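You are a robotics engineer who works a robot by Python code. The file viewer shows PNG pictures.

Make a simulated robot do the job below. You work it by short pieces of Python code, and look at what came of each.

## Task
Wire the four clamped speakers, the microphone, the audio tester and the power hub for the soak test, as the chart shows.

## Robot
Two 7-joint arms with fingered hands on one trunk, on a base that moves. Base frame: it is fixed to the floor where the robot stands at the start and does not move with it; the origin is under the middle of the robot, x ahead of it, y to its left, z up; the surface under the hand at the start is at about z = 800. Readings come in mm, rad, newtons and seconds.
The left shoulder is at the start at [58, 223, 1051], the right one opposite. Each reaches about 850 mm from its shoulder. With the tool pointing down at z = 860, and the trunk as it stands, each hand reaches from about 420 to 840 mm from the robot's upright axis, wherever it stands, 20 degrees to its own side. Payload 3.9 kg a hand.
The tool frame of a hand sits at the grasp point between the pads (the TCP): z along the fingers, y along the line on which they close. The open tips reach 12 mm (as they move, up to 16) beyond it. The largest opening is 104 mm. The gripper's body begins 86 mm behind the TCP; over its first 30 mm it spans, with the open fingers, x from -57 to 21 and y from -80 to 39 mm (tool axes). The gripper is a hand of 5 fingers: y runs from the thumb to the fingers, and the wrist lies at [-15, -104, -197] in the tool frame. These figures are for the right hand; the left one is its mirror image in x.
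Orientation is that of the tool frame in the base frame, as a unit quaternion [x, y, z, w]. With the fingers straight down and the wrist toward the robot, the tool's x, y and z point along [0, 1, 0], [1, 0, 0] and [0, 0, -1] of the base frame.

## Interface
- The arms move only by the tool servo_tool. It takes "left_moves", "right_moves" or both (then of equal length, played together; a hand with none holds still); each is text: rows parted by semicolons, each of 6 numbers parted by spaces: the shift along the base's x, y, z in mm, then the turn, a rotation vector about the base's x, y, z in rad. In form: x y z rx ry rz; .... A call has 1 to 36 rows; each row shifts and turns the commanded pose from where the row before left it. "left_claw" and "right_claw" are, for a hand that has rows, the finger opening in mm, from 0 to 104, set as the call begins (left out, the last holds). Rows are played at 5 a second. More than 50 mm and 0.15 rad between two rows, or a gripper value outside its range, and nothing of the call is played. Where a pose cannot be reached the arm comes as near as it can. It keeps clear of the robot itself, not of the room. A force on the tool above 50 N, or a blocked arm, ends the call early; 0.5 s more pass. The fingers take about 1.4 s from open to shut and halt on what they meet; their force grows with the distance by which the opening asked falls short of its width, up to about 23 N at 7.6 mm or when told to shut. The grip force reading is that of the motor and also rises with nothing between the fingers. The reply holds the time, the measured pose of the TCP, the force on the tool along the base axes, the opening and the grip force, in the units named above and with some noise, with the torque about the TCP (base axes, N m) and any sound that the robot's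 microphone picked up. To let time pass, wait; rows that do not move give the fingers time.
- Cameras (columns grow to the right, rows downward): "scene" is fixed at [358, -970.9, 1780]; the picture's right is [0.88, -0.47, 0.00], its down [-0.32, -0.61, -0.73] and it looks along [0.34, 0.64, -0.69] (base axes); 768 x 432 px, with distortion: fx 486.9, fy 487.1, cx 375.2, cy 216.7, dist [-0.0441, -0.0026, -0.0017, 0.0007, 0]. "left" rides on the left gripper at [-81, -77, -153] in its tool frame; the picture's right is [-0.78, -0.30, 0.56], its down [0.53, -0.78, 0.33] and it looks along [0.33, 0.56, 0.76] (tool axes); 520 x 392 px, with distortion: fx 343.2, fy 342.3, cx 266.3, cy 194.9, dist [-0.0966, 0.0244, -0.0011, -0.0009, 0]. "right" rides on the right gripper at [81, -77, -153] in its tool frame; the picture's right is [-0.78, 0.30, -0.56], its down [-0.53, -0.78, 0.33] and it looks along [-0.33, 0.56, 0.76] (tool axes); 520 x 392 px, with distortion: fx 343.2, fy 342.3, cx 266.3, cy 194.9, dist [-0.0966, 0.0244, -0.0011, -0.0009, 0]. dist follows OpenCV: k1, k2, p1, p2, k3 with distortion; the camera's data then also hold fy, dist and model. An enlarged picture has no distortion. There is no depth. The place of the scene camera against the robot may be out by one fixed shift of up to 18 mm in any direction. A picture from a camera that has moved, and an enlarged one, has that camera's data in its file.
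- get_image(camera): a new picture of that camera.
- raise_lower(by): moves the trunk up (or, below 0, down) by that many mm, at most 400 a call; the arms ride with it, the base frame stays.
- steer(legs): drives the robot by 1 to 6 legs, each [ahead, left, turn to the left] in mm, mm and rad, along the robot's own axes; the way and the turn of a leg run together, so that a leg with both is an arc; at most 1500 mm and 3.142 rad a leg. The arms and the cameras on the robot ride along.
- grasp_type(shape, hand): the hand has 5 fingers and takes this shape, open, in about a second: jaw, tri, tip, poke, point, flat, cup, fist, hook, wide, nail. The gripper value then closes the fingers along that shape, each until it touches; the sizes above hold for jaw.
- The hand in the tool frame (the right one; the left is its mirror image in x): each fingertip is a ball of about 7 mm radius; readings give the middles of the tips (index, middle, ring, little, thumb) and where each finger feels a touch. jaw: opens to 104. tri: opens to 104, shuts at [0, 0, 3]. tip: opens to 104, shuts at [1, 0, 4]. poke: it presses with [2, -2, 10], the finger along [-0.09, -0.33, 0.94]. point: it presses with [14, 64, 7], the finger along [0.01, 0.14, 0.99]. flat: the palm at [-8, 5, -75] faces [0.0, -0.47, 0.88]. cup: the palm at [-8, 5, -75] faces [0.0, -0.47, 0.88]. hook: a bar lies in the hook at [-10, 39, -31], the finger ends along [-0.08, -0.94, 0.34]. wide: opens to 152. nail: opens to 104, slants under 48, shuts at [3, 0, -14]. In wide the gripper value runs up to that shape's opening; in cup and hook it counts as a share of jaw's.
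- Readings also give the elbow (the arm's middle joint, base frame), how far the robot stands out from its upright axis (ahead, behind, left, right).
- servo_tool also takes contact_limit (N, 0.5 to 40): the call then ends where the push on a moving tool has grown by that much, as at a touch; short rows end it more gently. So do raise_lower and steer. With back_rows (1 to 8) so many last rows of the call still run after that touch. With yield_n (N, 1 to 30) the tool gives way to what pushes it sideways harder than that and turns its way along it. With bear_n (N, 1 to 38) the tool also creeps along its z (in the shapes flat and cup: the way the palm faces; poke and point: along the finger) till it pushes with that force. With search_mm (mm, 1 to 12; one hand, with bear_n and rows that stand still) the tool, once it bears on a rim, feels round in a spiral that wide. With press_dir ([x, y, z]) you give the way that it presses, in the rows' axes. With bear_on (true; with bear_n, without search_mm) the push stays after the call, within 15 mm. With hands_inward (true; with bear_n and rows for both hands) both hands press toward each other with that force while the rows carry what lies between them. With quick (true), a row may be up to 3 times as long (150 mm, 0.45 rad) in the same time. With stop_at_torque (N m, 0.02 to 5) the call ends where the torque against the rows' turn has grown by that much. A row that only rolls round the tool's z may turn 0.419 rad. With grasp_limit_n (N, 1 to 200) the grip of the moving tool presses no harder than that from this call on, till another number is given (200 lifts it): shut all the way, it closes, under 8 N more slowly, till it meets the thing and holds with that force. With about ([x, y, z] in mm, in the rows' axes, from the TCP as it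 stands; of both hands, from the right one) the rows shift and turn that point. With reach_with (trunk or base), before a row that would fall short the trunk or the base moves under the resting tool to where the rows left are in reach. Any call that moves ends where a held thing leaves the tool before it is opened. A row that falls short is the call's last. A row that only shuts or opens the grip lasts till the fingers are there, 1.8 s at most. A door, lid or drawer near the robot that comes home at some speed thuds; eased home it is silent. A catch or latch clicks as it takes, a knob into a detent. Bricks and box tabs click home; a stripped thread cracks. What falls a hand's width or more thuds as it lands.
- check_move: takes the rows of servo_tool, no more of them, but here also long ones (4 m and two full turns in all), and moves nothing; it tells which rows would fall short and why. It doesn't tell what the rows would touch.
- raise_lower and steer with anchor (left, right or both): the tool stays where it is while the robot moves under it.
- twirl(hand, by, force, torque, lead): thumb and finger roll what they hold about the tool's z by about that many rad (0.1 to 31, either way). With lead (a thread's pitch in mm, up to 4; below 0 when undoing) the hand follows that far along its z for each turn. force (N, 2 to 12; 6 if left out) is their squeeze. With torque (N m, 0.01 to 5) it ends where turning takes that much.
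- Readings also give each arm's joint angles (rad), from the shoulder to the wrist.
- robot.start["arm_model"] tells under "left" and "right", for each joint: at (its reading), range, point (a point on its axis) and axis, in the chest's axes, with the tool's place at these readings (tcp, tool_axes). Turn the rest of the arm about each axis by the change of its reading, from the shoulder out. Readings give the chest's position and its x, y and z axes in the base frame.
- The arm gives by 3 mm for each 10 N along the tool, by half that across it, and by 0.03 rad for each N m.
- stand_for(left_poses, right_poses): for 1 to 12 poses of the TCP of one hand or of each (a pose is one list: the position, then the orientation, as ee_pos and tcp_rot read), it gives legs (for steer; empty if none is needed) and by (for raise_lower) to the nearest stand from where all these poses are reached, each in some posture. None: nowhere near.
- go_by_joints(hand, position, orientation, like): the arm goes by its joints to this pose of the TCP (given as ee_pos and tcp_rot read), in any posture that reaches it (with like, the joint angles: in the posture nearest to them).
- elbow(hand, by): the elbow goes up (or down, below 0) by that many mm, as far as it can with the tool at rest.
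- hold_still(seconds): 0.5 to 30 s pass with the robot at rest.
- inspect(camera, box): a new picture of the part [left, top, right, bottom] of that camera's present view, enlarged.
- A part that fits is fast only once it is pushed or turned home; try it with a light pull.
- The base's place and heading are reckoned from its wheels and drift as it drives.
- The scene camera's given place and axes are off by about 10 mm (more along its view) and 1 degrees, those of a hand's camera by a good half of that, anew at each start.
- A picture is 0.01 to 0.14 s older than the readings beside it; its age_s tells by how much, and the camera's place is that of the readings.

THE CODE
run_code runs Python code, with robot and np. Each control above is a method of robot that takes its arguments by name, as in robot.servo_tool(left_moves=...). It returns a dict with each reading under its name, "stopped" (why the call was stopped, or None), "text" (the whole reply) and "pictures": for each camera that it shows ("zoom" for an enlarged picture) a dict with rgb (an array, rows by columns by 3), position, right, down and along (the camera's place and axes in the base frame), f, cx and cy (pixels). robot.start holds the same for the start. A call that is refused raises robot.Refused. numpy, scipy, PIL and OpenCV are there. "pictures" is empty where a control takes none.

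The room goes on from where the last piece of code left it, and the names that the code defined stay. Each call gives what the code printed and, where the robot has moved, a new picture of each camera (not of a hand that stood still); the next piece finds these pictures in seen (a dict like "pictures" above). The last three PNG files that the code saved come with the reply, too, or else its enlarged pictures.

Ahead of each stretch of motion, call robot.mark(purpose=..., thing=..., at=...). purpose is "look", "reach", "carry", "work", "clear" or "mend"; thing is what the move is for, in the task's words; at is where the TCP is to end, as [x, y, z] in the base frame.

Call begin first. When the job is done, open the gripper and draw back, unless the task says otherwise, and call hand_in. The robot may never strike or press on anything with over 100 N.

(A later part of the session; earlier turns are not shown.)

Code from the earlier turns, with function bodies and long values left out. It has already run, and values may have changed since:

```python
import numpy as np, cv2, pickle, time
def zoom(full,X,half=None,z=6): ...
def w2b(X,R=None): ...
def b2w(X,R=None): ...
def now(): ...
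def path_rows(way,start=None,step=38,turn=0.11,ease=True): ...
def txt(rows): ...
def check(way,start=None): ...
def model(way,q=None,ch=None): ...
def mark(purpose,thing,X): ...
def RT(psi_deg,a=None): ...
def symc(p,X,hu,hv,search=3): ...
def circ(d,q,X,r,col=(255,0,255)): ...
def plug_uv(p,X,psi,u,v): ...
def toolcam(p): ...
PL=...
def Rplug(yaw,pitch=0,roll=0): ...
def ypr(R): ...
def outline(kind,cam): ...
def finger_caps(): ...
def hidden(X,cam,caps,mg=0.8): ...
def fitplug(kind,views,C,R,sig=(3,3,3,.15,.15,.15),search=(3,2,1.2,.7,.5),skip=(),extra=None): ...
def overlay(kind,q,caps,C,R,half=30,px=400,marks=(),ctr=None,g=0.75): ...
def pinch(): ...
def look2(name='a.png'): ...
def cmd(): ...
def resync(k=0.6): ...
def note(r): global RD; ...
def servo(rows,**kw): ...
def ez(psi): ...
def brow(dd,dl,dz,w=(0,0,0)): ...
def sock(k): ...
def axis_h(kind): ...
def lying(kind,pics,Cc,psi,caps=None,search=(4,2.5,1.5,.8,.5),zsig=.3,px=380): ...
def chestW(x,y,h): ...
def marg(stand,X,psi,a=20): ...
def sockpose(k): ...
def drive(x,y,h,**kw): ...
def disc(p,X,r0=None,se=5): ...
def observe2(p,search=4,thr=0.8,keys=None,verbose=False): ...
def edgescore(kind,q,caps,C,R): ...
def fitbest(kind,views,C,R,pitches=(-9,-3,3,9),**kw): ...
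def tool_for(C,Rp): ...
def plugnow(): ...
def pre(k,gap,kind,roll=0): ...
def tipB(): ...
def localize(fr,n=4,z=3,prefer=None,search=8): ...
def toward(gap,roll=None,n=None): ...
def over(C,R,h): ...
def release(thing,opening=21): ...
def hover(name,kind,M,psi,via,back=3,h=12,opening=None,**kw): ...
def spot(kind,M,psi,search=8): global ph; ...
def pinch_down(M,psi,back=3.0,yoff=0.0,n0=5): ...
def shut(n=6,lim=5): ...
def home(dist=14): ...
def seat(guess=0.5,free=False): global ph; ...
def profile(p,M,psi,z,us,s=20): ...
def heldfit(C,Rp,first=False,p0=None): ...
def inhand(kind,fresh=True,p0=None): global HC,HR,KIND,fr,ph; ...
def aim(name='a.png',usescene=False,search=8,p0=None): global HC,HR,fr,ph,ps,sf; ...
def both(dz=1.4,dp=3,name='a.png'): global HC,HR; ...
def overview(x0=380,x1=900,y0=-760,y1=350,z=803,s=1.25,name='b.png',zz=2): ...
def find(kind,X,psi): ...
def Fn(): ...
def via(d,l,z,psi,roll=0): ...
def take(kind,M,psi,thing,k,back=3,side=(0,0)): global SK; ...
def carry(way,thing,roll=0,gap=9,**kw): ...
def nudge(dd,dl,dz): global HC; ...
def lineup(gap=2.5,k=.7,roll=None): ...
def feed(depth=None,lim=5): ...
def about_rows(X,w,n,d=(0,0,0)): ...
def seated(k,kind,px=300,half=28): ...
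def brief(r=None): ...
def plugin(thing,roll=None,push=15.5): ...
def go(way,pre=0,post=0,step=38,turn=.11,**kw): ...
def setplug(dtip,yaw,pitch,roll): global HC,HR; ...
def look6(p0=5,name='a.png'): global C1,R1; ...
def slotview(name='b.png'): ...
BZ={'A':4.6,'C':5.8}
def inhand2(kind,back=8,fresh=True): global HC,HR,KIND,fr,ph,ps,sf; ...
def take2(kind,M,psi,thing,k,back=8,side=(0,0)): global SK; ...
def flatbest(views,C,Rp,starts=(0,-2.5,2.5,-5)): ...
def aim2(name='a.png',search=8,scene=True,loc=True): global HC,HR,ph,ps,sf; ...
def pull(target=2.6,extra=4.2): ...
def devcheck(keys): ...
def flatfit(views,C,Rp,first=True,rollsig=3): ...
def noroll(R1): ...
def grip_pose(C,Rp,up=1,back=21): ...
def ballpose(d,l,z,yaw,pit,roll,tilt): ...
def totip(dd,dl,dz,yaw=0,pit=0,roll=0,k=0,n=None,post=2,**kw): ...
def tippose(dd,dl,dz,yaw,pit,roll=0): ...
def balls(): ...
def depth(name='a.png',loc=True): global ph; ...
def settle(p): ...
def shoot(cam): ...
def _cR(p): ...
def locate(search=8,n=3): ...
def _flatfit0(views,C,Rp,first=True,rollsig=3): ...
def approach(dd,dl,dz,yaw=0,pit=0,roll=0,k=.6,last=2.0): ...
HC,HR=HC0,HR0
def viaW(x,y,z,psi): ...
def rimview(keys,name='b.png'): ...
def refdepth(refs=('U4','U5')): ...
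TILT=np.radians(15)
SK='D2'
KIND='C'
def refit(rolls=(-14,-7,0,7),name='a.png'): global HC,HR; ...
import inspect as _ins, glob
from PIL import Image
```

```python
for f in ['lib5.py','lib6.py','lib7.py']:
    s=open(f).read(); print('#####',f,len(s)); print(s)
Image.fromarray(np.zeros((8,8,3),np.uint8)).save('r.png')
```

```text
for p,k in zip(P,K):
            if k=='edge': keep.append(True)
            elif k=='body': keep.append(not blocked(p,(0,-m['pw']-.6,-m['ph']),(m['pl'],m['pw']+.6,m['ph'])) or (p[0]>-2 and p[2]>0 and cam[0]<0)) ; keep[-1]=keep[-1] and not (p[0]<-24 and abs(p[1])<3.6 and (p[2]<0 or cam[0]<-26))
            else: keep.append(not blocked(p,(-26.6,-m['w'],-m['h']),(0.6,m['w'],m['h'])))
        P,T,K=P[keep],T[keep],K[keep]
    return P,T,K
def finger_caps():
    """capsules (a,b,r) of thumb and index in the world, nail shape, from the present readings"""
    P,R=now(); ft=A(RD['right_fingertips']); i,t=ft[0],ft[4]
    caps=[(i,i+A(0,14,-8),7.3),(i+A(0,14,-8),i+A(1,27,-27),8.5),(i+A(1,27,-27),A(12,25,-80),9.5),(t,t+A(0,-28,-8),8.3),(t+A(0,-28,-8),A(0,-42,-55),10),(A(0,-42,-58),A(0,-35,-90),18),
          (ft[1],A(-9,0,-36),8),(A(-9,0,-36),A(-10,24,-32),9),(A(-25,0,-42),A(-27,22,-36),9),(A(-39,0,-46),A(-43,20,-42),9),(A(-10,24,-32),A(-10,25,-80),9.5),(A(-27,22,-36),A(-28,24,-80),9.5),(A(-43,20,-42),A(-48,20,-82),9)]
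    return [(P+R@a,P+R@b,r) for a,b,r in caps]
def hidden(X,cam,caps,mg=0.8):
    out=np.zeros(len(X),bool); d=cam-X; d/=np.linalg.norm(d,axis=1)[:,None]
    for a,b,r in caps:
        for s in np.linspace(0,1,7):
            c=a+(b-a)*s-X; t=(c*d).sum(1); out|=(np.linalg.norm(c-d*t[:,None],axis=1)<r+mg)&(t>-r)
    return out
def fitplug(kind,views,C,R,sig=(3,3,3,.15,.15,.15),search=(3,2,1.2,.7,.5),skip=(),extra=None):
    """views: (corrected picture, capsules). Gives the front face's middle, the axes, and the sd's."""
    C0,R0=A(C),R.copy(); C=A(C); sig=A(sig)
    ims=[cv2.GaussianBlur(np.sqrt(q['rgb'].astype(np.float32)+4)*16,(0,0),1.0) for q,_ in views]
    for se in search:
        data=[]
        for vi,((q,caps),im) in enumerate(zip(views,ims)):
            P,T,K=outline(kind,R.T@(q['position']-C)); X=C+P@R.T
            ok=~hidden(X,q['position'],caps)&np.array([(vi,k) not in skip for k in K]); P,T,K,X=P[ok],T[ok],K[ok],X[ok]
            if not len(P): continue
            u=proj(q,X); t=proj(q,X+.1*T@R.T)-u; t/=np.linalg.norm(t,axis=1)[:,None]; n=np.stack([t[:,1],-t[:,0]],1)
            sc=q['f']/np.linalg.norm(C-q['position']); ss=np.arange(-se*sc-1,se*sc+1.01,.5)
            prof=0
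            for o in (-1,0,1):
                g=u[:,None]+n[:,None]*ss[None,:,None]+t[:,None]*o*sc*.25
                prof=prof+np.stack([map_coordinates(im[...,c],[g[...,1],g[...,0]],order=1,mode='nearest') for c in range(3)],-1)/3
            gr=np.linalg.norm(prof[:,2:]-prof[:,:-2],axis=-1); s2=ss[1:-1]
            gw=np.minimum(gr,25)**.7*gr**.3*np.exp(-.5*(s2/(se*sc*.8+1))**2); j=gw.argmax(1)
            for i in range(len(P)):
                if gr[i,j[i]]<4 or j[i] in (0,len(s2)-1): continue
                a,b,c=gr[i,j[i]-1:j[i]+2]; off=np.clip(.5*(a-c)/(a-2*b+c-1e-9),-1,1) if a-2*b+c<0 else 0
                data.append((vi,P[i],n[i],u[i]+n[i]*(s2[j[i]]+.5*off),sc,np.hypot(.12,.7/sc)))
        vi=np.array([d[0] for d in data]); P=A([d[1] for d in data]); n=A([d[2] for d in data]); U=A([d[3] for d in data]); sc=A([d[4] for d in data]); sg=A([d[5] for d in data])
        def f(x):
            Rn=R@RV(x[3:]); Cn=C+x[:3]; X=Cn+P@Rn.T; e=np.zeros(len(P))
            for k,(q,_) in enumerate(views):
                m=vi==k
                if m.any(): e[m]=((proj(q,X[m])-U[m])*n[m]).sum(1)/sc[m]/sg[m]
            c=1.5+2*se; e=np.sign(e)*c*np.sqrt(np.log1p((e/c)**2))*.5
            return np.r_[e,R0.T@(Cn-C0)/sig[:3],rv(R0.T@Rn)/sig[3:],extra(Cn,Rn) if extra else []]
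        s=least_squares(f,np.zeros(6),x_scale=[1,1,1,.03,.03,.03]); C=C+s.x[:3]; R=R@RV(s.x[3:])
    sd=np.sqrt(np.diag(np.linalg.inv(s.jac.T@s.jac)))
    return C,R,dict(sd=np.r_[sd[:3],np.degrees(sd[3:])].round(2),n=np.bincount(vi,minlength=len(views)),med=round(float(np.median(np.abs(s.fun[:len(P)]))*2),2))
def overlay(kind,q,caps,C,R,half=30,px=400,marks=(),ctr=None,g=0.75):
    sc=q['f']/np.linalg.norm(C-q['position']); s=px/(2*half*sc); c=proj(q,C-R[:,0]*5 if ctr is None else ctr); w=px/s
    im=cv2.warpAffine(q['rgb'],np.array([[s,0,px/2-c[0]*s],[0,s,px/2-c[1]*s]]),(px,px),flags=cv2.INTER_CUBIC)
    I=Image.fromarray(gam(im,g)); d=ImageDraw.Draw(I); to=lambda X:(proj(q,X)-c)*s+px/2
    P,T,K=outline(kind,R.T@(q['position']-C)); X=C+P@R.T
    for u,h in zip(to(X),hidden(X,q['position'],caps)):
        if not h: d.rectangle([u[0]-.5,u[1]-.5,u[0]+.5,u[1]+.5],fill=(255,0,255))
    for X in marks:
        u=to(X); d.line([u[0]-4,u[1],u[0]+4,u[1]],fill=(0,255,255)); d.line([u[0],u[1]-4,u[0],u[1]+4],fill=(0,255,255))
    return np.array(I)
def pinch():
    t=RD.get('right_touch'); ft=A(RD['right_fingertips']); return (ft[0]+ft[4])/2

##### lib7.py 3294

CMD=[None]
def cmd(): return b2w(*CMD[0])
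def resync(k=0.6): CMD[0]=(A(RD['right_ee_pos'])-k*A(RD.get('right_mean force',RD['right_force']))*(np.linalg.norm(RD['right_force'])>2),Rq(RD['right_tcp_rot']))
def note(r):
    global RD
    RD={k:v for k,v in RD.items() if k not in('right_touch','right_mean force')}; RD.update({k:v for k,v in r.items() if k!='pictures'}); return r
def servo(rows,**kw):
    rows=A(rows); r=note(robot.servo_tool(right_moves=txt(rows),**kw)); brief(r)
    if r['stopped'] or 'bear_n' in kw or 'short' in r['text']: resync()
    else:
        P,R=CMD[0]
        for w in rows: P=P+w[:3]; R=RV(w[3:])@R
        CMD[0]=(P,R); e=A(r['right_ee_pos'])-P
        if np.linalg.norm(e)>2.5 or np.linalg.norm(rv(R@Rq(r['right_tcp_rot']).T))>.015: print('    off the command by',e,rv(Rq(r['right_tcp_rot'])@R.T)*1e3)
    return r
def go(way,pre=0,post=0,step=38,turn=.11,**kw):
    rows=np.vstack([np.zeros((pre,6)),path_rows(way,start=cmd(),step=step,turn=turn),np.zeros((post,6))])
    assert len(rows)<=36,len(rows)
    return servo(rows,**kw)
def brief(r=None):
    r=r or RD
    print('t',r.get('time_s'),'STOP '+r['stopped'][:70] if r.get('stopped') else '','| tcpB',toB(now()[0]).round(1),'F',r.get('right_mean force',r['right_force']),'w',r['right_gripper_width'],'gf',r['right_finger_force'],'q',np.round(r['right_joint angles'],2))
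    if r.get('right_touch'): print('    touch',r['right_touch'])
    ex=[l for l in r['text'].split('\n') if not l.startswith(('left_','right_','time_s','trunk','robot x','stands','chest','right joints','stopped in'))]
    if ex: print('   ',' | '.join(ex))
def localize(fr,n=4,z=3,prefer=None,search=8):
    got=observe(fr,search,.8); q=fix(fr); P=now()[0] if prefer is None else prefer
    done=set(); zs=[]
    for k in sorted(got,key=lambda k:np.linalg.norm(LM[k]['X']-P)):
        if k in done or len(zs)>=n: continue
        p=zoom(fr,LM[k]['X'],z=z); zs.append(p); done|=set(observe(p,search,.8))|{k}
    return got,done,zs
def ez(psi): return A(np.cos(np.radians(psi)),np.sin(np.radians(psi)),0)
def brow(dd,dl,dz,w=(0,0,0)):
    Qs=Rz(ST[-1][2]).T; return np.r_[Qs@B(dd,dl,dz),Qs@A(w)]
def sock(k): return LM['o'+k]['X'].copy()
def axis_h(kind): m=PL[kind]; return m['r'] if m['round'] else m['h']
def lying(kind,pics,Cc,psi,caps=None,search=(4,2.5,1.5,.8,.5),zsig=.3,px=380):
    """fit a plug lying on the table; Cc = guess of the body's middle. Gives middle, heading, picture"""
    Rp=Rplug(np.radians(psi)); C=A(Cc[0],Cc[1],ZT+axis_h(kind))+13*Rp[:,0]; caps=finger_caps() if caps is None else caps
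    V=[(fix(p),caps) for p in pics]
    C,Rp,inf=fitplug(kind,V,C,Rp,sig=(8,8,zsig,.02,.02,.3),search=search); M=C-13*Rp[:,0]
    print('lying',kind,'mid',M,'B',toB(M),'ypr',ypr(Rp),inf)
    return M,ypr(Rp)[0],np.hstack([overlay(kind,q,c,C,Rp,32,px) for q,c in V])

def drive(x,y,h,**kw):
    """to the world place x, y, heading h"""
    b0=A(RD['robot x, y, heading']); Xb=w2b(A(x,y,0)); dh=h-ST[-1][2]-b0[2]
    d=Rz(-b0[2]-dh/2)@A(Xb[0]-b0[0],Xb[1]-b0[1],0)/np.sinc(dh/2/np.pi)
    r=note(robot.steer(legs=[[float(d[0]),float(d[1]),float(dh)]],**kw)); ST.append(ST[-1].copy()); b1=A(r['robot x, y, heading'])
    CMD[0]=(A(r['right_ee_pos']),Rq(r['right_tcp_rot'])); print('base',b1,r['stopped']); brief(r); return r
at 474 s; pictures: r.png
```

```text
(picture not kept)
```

```python
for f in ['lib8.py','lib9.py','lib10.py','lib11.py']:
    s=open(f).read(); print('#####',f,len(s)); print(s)
Image.fromarray(np.zeros((8,8,3),np.uint8)).save('r.png')
```

```text
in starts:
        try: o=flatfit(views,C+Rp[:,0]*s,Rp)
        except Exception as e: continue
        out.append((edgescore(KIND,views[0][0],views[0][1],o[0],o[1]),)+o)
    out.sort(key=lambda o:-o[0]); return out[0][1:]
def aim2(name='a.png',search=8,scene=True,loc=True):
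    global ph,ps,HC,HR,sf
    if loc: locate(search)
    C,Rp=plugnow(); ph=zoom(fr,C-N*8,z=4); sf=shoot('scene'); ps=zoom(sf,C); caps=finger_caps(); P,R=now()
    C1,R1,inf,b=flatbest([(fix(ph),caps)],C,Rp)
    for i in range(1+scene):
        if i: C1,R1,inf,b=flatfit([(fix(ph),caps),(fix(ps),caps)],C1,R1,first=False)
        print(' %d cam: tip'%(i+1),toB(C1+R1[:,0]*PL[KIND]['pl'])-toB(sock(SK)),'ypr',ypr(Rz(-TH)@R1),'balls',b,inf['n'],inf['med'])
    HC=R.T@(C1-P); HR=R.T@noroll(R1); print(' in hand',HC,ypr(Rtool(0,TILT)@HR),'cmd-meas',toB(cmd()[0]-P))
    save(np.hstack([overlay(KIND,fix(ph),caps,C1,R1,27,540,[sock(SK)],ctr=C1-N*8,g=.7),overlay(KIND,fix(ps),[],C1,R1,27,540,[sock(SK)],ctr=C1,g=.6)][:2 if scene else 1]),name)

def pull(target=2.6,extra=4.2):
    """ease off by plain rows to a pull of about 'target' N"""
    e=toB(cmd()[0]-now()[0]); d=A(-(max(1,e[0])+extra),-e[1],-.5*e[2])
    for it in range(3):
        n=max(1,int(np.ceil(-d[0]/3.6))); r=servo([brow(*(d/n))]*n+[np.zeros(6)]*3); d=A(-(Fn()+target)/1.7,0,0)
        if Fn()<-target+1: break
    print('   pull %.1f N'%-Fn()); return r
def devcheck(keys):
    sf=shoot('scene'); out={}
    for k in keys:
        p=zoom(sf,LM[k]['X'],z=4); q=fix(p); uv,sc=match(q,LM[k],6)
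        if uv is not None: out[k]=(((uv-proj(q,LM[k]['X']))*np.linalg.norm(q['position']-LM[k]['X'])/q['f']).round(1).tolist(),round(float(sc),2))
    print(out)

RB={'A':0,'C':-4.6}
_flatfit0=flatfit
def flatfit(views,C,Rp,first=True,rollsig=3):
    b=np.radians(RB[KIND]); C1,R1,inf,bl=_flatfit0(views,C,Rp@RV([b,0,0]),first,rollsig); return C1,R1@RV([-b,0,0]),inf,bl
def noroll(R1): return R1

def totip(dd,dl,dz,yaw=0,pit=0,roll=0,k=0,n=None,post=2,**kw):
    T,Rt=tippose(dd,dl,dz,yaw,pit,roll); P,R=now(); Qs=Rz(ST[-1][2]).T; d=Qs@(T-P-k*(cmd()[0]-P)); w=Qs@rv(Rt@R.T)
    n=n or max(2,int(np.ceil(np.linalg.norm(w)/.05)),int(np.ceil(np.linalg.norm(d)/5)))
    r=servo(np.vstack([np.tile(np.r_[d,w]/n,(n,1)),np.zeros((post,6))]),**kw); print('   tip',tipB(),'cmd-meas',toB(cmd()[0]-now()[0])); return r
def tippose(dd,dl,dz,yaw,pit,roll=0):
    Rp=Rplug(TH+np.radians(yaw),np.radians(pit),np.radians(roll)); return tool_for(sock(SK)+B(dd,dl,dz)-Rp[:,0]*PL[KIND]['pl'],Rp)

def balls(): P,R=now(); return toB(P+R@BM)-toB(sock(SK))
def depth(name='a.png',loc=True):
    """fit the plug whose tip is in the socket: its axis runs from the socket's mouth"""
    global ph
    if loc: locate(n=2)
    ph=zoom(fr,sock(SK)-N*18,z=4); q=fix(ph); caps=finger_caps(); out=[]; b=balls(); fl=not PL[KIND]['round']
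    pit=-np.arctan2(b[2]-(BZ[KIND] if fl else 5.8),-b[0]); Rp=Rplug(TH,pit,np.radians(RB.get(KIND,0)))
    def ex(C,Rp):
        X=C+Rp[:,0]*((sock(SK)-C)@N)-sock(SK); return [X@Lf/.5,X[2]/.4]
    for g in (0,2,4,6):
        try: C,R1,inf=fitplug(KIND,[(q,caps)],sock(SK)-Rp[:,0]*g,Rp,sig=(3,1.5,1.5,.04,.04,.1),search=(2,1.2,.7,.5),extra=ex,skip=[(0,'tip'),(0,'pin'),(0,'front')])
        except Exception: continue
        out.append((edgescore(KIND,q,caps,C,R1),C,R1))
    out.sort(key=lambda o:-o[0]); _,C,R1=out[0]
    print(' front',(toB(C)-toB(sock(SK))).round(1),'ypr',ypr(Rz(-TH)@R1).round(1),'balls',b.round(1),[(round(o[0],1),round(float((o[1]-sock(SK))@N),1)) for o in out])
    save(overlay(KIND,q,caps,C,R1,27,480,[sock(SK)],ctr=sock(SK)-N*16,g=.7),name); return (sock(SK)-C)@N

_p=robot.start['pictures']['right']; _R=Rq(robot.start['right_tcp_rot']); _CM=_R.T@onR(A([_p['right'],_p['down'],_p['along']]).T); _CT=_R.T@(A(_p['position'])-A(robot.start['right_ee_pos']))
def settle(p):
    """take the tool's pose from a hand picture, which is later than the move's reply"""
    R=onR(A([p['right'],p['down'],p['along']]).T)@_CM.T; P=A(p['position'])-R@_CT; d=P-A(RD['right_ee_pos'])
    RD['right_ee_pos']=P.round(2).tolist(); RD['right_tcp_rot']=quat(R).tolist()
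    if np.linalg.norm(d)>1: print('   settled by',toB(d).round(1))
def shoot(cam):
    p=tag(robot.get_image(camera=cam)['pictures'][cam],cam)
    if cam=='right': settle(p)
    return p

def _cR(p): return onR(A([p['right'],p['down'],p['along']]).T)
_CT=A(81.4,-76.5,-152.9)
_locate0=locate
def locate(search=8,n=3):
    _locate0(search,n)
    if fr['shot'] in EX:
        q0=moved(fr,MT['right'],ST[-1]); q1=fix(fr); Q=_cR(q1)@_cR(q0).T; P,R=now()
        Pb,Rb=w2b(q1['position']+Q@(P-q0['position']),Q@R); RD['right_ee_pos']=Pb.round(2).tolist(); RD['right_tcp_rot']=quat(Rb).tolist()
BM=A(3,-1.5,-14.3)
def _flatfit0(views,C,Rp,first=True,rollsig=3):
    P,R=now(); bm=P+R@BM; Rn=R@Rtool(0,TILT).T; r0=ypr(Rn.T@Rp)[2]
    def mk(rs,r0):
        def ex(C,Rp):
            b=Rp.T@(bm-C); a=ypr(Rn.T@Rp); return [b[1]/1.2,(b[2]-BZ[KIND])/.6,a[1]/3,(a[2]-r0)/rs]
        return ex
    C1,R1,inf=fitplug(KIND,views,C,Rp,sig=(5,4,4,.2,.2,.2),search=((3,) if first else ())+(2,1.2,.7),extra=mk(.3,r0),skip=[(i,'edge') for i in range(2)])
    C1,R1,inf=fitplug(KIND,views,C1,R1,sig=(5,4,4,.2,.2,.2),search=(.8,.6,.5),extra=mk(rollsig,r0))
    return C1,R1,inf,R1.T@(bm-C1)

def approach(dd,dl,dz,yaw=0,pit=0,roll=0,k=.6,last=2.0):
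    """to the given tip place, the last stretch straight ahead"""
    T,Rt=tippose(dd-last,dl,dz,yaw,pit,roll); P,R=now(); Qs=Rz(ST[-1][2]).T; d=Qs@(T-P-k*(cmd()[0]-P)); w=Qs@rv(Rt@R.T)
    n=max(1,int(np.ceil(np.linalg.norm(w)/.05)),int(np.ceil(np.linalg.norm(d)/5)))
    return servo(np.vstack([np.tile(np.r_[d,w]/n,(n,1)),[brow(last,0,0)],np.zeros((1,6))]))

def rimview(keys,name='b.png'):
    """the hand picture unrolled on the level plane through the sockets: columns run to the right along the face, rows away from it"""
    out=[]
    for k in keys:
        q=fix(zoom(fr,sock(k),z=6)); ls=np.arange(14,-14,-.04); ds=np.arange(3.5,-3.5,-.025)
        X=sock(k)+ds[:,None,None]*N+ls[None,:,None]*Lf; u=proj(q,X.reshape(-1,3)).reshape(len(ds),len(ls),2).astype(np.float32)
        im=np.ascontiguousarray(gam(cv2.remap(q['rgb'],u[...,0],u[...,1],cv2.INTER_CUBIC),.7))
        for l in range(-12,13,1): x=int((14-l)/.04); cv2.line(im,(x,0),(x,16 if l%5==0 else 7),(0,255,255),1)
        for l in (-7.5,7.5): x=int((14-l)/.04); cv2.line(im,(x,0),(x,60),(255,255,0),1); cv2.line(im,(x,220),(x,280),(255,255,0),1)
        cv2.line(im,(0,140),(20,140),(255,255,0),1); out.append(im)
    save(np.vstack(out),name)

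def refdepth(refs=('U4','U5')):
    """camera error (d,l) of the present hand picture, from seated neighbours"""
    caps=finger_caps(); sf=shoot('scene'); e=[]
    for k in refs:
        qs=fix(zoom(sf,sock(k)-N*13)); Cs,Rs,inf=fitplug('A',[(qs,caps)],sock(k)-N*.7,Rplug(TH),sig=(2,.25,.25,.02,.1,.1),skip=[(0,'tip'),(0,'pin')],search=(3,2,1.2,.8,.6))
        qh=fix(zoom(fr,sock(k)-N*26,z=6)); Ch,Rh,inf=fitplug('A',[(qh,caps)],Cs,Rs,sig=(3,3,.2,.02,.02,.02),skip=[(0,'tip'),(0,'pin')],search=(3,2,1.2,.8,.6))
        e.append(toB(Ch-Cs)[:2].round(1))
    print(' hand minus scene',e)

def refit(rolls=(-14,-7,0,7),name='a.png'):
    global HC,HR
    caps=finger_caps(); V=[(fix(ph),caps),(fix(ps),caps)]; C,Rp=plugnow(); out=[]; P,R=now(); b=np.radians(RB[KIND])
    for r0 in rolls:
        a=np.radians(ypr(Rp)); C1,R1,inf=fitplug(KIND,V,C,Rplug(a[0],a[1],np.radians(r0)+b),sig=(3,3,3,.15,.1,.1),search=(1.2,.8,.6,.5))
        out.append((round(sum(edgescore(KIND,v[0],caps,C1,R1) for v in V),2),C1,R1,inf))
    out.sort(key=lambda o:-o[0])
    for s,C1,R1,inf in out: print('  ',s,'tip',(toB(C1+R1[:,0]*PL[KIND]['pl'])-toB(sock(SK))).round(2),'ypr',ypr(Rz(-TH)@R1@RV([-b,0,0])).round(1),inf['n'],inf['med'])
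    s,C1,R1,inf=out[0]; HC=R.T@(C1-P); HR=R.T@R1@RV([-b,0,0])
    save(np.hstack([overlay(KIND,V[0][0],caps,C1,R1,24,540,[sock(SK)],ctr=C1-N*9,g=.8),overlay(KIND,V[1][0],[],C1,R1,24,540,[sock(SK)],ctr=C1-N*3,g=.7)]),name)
at 474 s; pictures: r.png
```

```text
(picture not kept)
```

```python
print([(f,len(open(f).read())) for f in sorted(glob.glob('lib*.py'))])
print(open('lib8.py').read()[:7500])
Image.fromarray(np.zeros((8,8,3),np.uint8)).save('r.png')
```

```text
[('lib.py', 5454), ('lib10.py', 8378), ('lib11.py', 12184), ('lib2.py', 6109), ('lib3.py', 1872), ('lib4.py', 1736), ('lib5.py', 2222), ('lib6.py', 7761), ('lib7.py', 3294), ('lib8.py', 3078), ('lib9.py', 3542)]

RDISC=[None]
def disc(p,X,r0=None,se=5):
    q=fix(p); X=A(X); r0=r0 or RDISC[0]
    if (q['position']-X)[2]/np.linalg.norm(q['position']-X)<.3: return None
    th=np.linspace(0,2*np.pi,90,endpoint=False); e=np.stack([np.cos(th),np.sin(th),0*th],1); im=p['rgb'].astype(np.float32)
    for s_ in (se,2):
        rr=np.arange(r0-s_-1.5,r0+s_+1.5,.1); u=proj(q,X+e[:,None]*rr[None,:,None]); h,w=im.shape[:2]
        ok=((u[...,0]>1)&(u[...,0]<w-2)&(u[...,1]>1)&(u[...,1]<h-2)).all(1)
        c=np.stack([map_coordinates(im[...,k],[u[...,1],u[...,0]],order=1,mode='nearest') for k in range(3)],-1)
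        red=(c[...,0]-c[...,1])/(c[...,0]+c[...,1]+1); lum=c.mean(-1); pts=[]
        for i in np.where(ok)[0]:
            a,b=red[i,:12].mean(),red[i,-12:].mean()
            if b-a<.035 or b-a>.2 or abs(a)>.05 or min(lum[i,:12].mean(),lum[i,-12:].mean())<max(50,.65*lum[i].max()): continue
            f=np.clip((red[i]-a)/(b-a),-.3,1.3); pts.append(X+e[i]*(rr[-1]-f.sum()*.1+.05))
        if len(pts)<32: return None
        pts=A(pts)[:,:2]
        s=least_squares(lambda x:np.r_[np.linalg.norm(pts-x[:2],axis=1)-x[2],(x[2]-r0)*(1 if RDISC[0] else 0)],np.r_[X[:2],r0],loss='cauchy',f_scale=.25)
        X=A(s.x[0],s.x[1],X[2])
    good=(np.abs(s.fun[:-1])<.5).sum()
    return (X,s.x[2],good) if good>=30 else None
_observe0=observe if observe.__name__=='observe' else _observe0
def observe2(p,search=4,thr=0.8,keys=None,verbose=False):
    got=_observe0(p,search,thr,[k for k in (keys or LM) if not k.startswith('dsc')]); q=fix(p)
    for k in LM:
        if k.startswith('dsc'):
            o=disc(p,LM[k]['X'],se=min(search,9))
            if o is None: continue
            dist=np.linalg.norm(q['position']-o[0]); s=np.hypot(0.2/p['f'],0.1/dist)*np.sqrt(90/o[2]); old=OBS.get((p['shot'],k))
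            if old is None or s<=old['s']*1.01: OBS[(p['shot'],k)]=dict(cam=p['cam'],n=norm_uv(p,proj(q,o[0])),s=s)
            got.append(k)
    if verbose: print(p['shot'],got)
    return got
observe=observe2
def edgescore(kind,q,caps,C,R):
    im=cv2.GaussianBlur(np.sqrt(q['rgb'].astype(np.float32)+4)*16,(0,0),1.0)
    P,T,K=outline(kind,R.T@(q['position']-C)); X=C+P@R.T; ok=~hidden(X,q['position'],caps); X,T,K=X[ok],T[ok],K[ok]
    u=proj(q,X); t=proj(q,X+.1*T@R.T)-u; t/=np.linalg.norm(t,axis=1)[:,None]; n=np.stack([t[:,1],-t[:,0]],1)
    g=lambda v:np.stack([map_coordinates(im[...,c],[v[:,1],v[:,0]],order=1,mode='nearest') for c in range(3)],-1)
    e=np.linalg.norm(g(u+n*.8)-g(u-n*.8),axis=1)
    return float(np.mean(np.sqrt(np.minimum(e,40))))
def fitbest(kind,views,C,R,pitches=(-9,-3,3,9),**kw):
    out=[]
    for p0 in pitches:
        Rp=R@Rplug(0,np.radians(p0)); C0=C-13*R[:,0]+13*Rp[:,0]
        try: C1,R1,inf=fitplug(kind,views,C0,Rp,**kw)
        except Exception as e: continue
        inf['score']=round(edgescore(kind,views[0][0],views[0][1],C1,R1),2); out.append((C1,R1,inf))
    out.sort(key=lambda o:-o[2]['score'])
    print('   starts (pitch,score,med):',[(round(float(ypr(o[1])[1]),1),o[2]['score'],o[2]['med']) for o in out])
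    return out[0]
at 474 s; pictures: r.png
```

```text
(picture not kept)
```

```python
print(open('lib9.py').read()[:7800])
Image.fromarray(np.zeros((8,8,3),np.uint8)).save('r.png')
```

```text
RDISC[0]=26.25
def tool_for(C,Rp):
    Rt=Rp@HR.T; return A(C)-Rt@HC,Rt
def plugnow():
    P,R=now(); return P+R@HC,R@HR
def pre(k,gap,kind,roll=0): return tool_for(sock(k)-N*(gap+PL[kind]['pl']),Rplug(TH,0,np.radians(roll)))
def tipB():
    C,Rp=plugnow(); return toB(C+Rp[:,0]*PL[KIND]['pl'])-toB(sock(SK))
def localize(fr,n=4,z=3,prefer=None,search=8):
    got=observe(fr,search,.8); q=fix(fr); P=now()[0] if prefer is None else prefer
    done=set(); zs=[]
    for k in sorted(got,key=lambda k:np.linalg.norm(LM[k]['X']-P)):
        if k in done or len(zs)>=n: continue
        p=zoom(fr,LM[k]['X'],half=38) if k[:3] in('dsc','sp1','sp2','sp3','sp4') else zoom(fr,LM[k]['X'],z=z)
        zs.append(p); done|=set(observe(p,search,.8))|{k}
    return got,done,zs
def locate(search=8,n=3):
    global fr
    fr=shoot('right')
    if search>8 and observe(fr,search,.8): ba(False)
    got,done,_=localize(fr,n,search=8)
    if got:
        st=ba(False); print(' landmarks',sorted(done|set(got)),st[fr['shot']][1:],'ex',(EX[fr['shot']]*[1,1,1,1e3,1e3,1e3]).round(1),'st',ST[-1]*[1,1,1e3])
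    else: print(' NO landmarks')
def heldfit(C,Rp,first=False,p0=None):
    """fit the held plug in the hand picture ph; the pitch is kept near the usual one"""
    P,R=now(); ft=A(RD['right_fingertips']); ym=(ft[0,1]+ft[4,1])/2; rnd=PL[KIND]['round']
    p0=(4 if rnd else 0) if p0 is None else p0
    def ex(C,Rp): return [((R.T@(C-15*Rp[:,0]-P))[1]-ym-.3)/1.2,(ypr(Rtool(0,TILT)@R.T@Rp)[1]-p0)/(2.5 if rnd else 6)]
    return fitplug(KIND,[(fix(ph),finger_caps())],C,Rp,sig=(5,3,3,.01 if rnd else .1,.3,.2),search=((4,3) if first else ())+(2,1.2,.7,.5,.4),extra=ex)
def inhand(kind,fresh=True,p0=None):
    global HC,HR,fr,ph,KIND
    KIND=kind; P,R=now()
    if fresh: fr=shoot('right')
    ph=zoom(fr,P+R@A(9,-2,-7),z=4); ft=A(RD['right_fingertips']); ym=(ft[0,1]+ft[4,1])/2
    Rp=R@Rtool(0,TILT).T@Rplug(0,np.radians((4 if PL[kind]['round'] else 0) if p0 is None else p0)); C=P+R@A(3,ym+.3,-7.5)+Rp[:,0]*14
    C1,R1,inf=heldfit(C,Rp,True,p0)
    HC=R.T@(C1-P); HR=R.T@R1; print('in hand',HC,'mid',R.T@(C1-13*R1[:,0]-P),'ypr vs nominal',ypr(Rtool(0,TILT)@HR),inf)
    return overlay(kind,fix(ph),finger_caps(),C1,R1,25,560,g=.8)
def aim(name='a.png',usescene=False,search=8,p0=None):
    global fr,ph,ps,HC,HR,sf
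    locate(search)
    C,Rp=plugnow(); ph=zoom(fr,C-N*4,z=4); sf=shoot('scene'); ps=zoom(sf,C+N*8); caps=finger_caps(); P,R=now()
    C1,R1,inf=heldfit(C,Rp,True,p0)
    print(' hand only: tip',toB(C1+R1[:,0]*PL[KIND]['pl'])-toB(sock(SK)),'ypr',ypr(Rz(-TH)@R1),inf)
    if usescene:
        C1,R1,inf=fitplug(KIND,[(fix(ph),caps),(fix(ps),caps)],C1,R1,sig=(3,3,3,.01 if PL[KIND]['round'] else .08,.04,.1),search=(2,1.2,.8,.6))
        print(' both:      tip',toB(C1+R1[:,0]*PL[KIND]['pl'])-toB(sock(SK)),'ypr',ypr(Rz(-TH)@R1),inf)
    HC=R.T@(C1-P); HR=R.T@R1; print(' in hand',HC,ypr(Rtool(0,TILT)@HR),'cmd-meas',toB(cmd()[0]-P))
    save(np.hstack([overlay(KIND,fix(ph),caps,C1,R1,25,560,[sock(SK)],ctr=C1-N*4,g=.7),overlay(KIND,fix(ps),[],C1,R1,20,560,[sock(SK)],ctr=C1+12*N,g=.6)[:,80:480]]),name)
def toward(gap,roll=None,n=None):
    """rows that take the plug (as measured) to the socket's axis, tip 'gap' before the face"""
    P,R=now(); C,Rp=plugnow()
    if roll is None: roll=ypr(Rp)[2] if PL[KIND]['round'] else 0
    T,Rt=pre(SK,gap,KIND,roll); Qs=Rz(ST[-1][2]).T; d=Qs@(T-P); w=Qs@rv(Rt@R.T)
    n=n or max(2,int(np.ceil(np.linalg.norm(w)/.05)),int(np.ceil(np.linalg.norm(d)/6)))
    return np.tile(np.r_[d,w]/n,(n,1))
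at 474 s; pictures: r.png
```

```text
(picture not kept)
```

```python
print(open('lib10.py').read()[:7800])
Image.fromarray(np.zeros((8,8,3),np.uint8)).save('r.png')
```

```text
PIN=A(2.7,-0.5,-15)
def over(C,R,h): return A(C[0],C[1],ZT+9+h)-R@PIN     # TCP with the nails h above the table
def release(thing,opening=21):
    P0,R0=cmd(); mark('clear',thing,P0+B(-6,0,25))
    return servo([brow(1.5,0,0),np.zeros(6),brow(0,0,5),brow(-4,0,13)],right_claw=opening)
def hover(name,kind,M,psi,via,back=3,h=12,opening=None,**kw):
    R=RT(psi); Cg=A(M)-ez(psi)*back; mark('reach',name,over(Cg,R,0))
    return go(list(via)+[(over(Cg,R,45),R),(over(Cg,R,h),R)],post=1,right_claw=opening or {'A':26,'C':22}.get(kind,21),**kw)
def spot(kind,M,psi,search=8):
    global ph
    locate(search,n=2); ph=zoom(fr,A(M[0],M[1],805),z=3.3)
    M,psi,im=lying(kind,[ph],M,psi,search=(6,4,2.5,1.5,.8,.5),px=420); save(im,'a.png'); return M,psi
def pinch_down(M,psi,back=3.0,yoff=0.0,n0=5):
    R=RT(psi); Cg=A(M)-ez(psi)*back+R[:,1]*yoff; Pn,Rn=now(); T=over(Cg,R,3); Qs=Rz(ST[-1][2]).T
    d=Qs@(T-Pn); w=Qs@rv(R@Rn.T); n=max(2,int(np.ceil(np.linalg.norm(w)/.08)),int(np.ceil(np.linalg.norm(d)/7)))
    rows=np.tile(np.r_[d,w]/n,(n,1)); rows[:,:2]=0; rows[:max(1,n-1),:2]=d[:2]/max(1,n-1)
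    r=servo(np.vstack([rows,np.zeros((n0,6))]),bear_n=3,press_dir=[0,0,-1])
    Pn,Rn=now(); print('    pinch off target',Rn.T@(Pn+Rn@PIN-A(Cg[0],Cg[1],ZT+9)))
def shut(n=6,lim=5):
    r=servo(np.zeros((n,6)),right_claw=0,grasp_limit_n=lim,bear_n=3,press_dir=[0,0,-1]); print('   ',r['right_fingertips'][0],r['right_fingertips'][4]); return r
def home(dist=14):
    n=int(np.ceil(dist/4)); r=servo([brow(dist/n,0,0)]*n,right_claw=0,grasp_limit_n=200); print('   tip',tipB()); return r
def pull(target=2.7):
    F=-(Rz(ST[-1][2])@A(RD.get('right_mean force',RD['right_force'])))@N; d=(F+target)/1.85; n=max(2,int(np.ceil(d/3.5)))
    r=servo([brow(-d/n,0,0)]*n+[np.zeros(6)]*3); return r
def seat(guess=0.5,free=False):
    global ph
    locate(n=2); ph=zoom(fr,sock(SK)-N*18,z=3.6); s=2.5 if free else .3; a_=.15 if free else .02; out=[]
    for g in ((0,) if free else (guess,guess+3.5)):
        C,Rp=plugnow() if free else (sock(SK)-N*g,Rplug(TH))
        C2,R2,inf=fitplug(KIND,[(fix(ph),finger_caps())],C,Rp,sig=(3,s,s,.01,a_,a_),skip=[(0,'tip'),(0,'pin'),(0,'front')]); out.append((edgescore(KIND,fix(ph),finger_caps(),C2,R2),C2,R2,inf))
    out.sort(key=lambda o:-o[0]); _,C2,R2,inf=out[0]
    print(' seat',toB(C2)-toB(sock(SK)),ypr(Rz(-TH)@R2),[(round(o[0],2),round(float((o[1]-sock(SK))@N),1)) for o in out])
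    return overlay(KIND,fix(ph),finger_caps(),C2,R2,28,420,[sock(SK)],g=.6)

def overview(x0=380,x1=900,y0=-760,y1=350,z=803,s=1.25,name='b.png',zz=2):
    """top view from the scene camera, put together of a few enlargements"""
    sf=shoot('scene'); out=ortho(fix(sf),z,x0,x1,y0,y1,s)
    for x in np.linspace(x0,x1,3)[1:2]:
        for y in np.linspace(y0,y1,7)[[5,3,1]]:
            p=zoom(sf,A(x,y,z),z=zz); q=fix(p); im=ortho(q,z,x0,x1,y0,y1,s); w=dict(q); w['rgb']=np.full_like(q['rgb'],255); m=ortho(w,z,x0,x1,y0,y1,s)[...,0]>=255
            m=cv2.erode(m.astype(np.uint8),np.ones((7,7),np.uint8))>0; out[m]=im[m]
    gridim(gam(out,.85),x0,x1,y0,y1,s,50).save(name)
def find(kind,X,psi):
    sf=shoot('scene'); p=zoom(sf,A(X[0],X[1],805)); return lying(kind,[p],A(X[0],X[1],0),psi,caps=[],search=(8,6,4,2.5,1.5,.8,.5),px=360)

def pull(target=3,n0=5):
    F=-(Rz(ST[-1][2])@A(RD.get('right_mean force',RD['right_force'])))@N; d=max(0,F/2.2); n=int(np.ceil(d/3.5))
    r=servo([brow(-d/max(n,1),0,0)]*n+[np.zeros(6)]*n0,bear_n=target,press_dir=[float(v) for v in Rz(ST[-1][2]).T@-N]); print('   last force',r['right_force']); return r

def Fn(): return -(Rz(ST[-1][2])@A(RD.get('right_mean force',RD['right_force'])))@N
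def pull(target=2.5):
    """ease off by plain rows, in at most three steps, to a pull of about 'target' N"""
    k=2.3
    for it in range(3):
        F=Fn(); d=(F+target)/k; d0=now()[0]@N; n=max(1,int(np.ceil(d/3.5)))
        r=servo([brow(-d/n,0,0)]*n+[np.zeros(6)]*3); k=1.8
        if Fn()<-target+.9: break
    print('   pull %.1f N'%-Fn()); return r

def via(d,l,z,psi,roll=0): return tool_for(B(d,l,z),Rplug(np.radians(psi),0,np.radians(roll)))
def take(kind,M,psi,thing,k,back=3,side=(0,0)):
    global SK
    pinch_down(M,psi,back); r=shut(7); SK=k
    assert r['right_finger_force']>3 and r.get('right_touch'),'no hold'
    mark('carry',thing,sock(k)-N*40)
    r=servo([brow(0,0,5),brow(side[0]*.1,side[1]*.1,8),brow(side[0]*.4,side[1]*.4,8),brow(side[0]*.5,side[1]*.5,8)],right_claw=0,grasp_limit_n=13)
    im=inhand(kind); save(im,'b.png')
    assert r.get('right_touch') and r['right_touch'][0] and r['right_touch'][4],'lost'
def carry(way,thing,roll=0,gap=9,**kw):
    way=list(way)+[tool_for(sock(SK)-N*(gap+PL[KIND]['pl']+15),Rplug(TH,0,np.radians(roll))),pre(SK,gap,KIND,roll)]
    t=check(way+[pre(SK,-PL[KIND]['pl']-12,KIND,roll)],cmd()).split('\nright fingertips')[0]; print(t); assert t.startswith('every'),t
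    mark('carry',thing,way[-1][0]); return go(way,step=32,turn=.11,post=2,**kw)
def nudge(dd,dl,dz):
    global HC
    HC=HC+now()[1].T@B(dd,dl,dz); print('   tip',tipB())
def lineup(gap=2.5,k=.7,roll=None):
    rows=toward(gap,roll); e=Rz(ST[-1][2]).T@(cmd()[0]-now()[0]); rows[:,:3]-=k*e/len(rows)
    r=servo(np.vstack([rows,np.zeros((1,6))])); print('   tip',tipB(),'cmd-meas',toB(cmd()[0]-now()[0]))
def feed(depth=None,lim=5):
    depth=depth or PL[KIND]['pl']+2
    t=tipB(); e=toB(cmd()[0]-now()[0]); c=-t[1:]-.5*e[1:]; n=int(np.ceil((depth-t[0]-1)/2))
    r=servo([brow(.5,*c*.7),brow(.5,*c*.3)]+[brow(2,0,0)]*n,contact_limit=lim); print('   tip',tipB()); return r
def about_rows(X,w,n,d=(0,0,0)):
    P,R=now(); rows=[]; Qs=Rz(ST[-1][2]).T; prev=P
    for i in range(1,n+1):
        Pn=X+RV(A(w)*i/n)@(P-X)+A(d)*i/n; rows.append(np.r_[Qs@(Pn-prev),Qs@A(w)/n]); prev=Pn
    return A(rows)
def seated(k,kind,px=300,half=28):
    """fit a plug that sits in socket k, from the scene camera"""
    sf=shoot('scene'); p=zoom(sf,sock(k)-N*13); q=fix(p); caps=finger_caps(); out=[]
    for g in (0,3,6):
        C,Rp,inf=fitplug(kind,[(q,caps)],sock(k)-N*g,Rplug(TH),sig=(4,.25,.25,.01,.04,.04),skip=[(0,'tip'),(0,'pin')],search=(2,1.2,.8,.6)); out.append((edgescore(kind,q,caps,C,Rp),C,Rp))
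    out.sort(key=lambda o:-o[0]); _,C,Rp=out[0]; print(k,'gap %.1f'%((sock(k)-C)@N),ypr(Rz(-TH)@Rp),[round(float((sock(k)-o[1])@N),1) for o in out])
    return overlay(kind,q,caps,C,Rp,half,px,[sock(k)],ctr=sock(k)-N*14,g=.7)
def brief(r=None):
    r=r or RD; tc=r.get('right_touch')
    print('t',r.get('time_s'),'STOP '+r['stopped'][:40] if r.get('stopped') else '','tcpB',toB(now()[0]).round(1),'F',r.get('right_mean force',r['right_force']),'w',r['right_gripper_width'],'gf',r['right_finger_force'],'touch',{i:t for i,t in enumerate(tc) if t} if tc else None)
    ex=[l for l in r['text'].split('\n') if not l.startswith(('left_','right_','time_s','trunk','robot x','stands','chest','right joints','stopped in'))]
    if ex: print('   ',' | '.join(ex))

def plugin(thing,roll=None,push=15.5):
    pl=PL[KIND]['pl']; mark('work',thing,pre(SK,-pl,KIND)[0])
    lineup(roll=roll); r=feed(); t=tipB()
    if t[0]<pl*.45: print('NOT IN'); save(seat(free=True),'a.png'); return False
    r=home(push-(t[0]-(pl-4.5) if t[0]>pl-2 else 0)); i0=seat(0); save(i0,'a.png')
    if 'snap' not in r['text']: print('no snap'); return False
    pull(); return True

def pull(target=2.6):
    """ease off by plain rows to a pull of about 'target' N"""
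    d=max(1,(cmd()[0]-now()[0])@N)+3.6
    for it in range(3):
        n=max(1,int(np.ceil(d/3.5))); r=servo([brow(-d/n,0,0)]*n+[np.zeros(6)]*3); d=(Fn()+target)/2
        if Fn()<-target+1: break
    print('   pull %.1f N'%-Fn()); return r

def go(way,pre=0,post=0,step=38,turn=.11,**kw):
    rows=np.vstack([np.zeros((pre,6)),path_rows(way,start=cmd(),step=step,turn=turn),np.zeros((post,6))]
at 474 s; pictures: r.png
```

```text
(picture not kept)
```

```python
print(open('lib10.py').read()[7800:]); print('=====');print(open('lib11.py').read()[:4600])
print(PL,BZ,TILT,SK,KIND,HC,tipB())
Image.fromarray(np.zeros((8,8,3),np.uint8)).save('r.png')
```

```text
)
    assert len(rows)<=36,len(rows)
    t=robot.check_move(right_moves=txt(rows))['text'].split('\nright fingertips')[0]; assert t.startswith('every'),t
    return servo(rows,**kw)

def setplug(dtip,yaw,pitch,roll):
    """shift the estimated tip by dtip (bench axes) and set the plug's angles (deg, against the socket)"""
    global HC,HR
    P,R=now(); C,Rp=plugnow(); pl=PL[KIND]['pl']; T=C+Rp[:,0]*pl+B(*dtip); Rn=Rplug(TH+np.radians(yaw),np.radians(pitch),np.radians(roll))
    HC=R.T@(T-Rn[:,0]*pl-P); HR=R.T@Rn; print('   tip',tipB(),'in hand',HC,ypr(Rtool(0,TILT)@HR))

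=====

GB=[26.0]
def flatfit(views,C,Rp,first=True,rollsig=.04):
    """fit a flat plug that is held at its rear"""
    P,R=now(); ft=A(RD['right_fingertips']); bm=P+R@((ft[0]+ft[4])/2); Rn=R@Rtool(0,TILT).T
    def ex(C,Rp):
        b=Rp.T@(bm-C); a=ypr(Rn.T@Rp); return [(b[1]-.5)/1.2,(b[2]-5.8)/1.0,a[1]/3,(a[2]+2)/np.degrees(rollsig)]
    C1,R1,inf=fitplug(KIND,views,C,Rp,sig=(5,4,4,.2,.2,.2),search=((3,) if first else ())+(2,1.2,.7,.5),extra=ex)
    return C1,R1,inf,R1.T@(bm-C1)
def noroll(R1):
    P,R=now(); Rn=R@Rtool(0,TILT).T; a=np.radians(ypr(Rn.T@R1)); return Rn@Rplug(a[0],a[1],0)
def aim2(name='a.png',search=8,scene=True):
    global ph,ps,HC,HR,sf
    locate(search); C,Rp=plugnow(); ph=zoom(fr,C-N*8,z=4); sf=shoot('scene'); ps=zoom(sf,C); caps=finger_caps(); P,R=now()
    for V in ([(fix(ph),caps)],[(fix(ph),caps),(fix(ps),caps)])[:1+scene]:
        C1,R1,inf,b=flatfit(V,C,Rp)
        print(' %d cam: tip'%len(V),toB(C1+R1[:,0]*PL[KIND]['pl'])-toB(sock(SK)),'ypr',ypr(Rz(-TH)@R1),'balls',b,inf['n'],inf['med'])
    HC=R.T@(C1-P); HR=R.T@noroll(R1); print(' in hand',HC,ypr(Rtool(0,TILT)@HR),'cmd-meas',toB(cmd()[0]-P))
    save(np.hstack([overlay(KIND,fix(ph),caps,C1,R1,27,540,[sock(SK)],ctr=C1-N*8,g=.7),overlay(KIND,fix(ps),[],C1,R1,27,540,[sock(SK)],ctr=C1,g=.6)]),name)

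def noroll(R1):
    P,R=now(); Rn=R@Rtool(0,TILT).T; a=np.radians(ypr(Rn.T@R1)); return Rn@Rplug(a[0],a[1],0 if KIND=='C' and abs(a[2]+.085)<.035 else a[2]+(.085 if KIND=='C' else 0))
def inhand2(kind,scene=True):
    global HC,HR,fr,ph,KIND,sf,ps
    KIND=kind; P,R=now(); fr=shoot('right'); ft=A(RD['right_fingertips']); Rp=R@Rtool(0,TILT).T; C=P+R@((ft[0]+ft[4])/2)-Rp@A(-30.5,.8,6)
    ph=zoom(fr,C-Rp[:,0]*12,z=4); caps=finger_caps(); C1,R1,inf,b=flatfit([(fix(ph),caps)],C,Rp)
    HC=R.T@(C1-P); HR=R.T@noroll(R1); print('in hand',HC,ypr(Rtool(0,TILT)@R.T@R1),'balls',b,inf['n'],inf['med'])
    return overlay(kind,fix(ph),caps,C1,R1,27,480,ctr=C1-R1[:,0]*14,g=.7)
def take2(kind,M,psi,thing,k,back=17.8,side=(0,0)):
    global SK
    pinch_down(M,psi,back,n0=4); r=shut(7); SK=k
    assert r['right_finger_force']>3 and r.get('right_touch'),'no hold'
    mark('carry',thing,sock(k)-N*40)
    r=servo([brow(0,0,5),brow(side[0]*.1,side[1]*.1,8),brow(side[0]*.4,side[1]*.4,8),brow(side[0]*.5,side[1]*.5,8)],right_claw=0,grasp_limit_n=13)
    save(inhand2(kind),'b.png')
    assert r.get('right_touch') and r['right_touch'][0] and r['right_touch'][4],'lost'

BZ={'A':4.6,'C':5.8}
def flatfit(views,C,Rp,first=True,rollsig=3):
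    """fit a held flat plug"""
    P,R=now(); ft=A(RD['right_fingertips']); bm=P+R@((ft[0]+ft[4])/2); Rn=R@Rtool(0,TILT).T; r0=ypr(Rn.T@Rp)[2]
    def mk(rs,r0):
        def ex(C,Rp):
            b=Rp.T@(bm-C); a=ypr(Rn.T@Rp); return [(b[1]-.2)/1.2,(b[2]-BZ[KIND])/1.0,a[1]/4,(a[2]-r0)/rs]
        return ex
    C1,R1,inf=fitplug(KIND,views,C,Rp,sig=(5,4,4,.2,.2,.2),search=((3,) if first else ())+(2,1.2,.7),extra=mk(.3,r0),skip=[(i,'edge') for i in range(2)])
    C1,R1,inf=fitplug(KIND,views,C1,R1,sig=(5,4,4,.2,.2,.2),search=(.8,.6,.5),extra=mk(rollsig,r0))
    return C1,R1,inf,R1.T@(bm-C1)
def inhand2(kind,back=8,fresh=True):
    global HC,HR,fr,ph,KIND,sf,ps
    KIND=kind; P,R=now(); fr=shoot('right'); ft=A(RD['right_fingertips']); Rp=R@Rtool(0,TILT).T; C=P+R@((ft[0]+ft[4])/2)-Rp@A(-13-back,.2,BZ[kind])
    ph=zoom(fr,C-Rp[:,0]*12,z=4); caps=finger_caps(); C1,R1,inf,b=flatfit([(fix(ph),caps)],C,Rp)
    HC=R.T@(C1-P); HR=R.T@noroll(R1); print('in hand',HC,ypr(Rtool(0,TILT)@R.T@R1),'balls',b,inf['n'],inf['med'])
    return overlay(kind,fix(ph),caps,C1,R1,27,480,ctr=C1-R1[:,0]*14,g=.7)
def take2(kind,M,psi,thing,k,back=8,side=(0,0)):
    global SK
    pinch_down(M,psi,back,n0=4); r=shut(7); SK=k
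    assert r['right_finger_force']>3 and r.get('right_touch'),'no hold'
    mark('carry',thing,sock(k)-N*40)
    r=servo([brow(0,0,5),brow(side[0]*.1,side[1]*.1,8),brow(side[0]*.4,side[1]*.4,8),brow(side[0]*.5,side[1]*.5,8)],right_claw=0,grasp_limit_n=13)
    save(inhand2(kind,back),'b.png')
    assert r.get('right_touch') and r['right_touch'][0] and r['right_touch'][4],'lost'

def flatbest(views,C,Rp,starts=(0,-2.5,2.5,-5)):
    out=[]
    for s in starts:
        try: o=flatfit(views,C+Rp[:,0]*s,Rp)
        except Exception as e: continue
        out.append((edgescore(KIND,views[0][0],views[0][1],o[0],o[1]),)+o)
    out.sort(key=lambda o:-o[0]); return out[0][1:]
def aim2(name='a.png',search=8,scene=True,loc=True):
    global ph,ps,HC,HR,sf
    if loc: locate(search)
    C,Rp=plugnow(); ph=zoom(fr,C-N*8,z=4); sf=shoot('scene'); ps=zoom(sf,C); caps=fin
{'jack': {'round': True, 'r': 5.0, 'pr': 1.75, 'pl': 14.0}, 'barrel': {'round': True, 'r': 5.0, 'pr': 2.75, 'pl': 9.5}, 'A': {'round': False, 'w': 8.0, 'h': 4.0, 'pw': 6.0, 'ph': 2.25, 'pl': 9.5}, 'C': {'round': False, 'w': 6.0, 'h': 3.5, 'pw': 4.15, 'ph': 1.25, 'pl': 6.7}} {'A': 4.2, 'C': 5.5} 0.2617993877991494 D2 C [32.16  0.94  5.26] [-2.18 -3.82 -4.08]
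at 474 s; pictures: r.png
```

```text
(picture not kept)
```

```python
aim2(); refit((0,))
print(tipB(), balls())
```

```text
landmarks ['dsc2', 'dsc3', 'k2', 'l3', 'sp3'] (0.32, []) ex [-0.1 -0.1 -0.5 -0.  -0.1  0.3] st [-7.76  0.16 20.55]
 1 cam: tip [-2.23 -3.9  -4.18] ypr [-4.76 -4.51 -4.66] balls [-34.55   0.16   6.61] [159] 0.37
 2 cam: tip [-2.21 -3.85 -4.15] ypr [-4.51 -3.96 -3.56] balls [-34.5    0.36   6.98] [159 108] 0.62
 in hand [32.14  0.94  5.29] [-2.71 -7.5   0.44] cmd-meas [-0.69  0.56  1.07]
   11.15 tip [-2.18 -3.76 -3.97] ypr [-4.  -3.1 -3.6] [160 108] 0.57
[-2.18 -3.76 -3.97] [-42.6    0.68   5.54]
at 474 s; pictures: a.png
```

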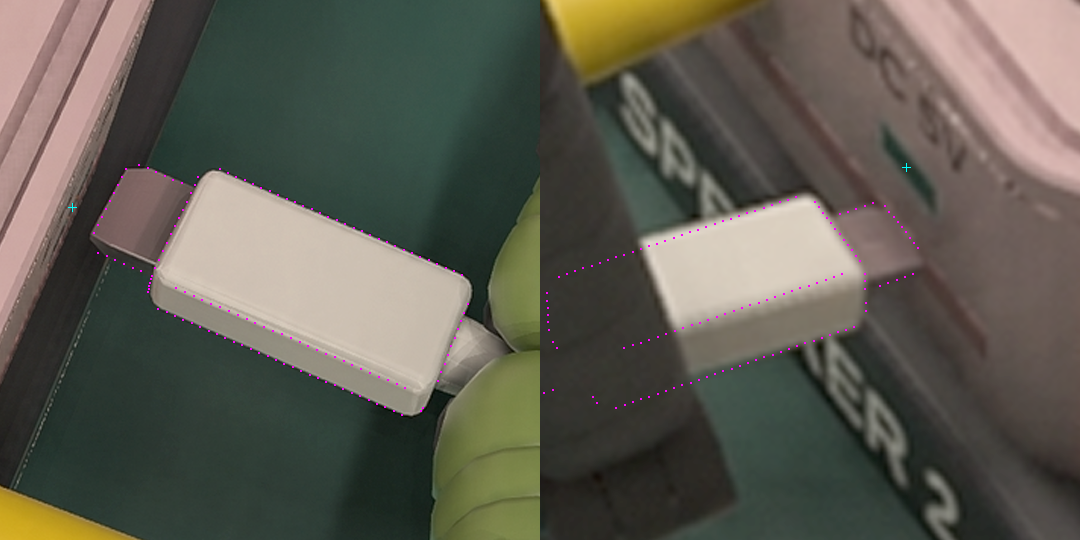

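```python
mark('work','white lead USB-C plug into S2 DC',pre(SK,-6.7,'C')[0])
approach(-1.6,0,0.2,yaw=-2,pit=-1.5,roll=-1.5,k=.6,last=1.2)
aim2(); refit((0,))
print(tipB(), balls())
```

```text
t 474.5  tcpB [ 661.9 -285.7  834.4] F [-0.2, -1.5, -0.3] w 0.0 gf 4.2 touch {0: [1.3, 1.4, -9.7], 4: [1.7, -4.5, -8.8]}
   settled by [-1.7  0.8 -0.2]
 landmarks ['dsc2', 'dsc3', 'k2', 'l3', 'sp3'] (0.37, []) ex [-0.4 -0.1  0.3  1.6 -1.2 -0.2] st [-7.73  0.05 20.69]
 1 cam: tip [-1.26 -1.11 -0.33] ypr [-3.09 -3.59 -2.8 ] balls [-34.63   0.12   6.57] [166] 0.35
 2 cam: tip [-1.28 -1.36 -0.9 ] ypr [-3.11 -3.56 -1.88] balls [-34.65   0.39   7.18] [169  93] 0.57
 in hand [31.85  1.46  5.99] [-3.43 -8.43 -0.04] cmd-meas [-0.59  0.88  0.35]
   11.18 tip [-1.19 -1.13 -0.4 ] ypr [-2.1 -1.5 -2. ] [168 102] 0.47
[-1.19 -1.13 -0.4 ] [-41.98   2.05   8.74]
at 475 s; pictures: scene, a.png
```

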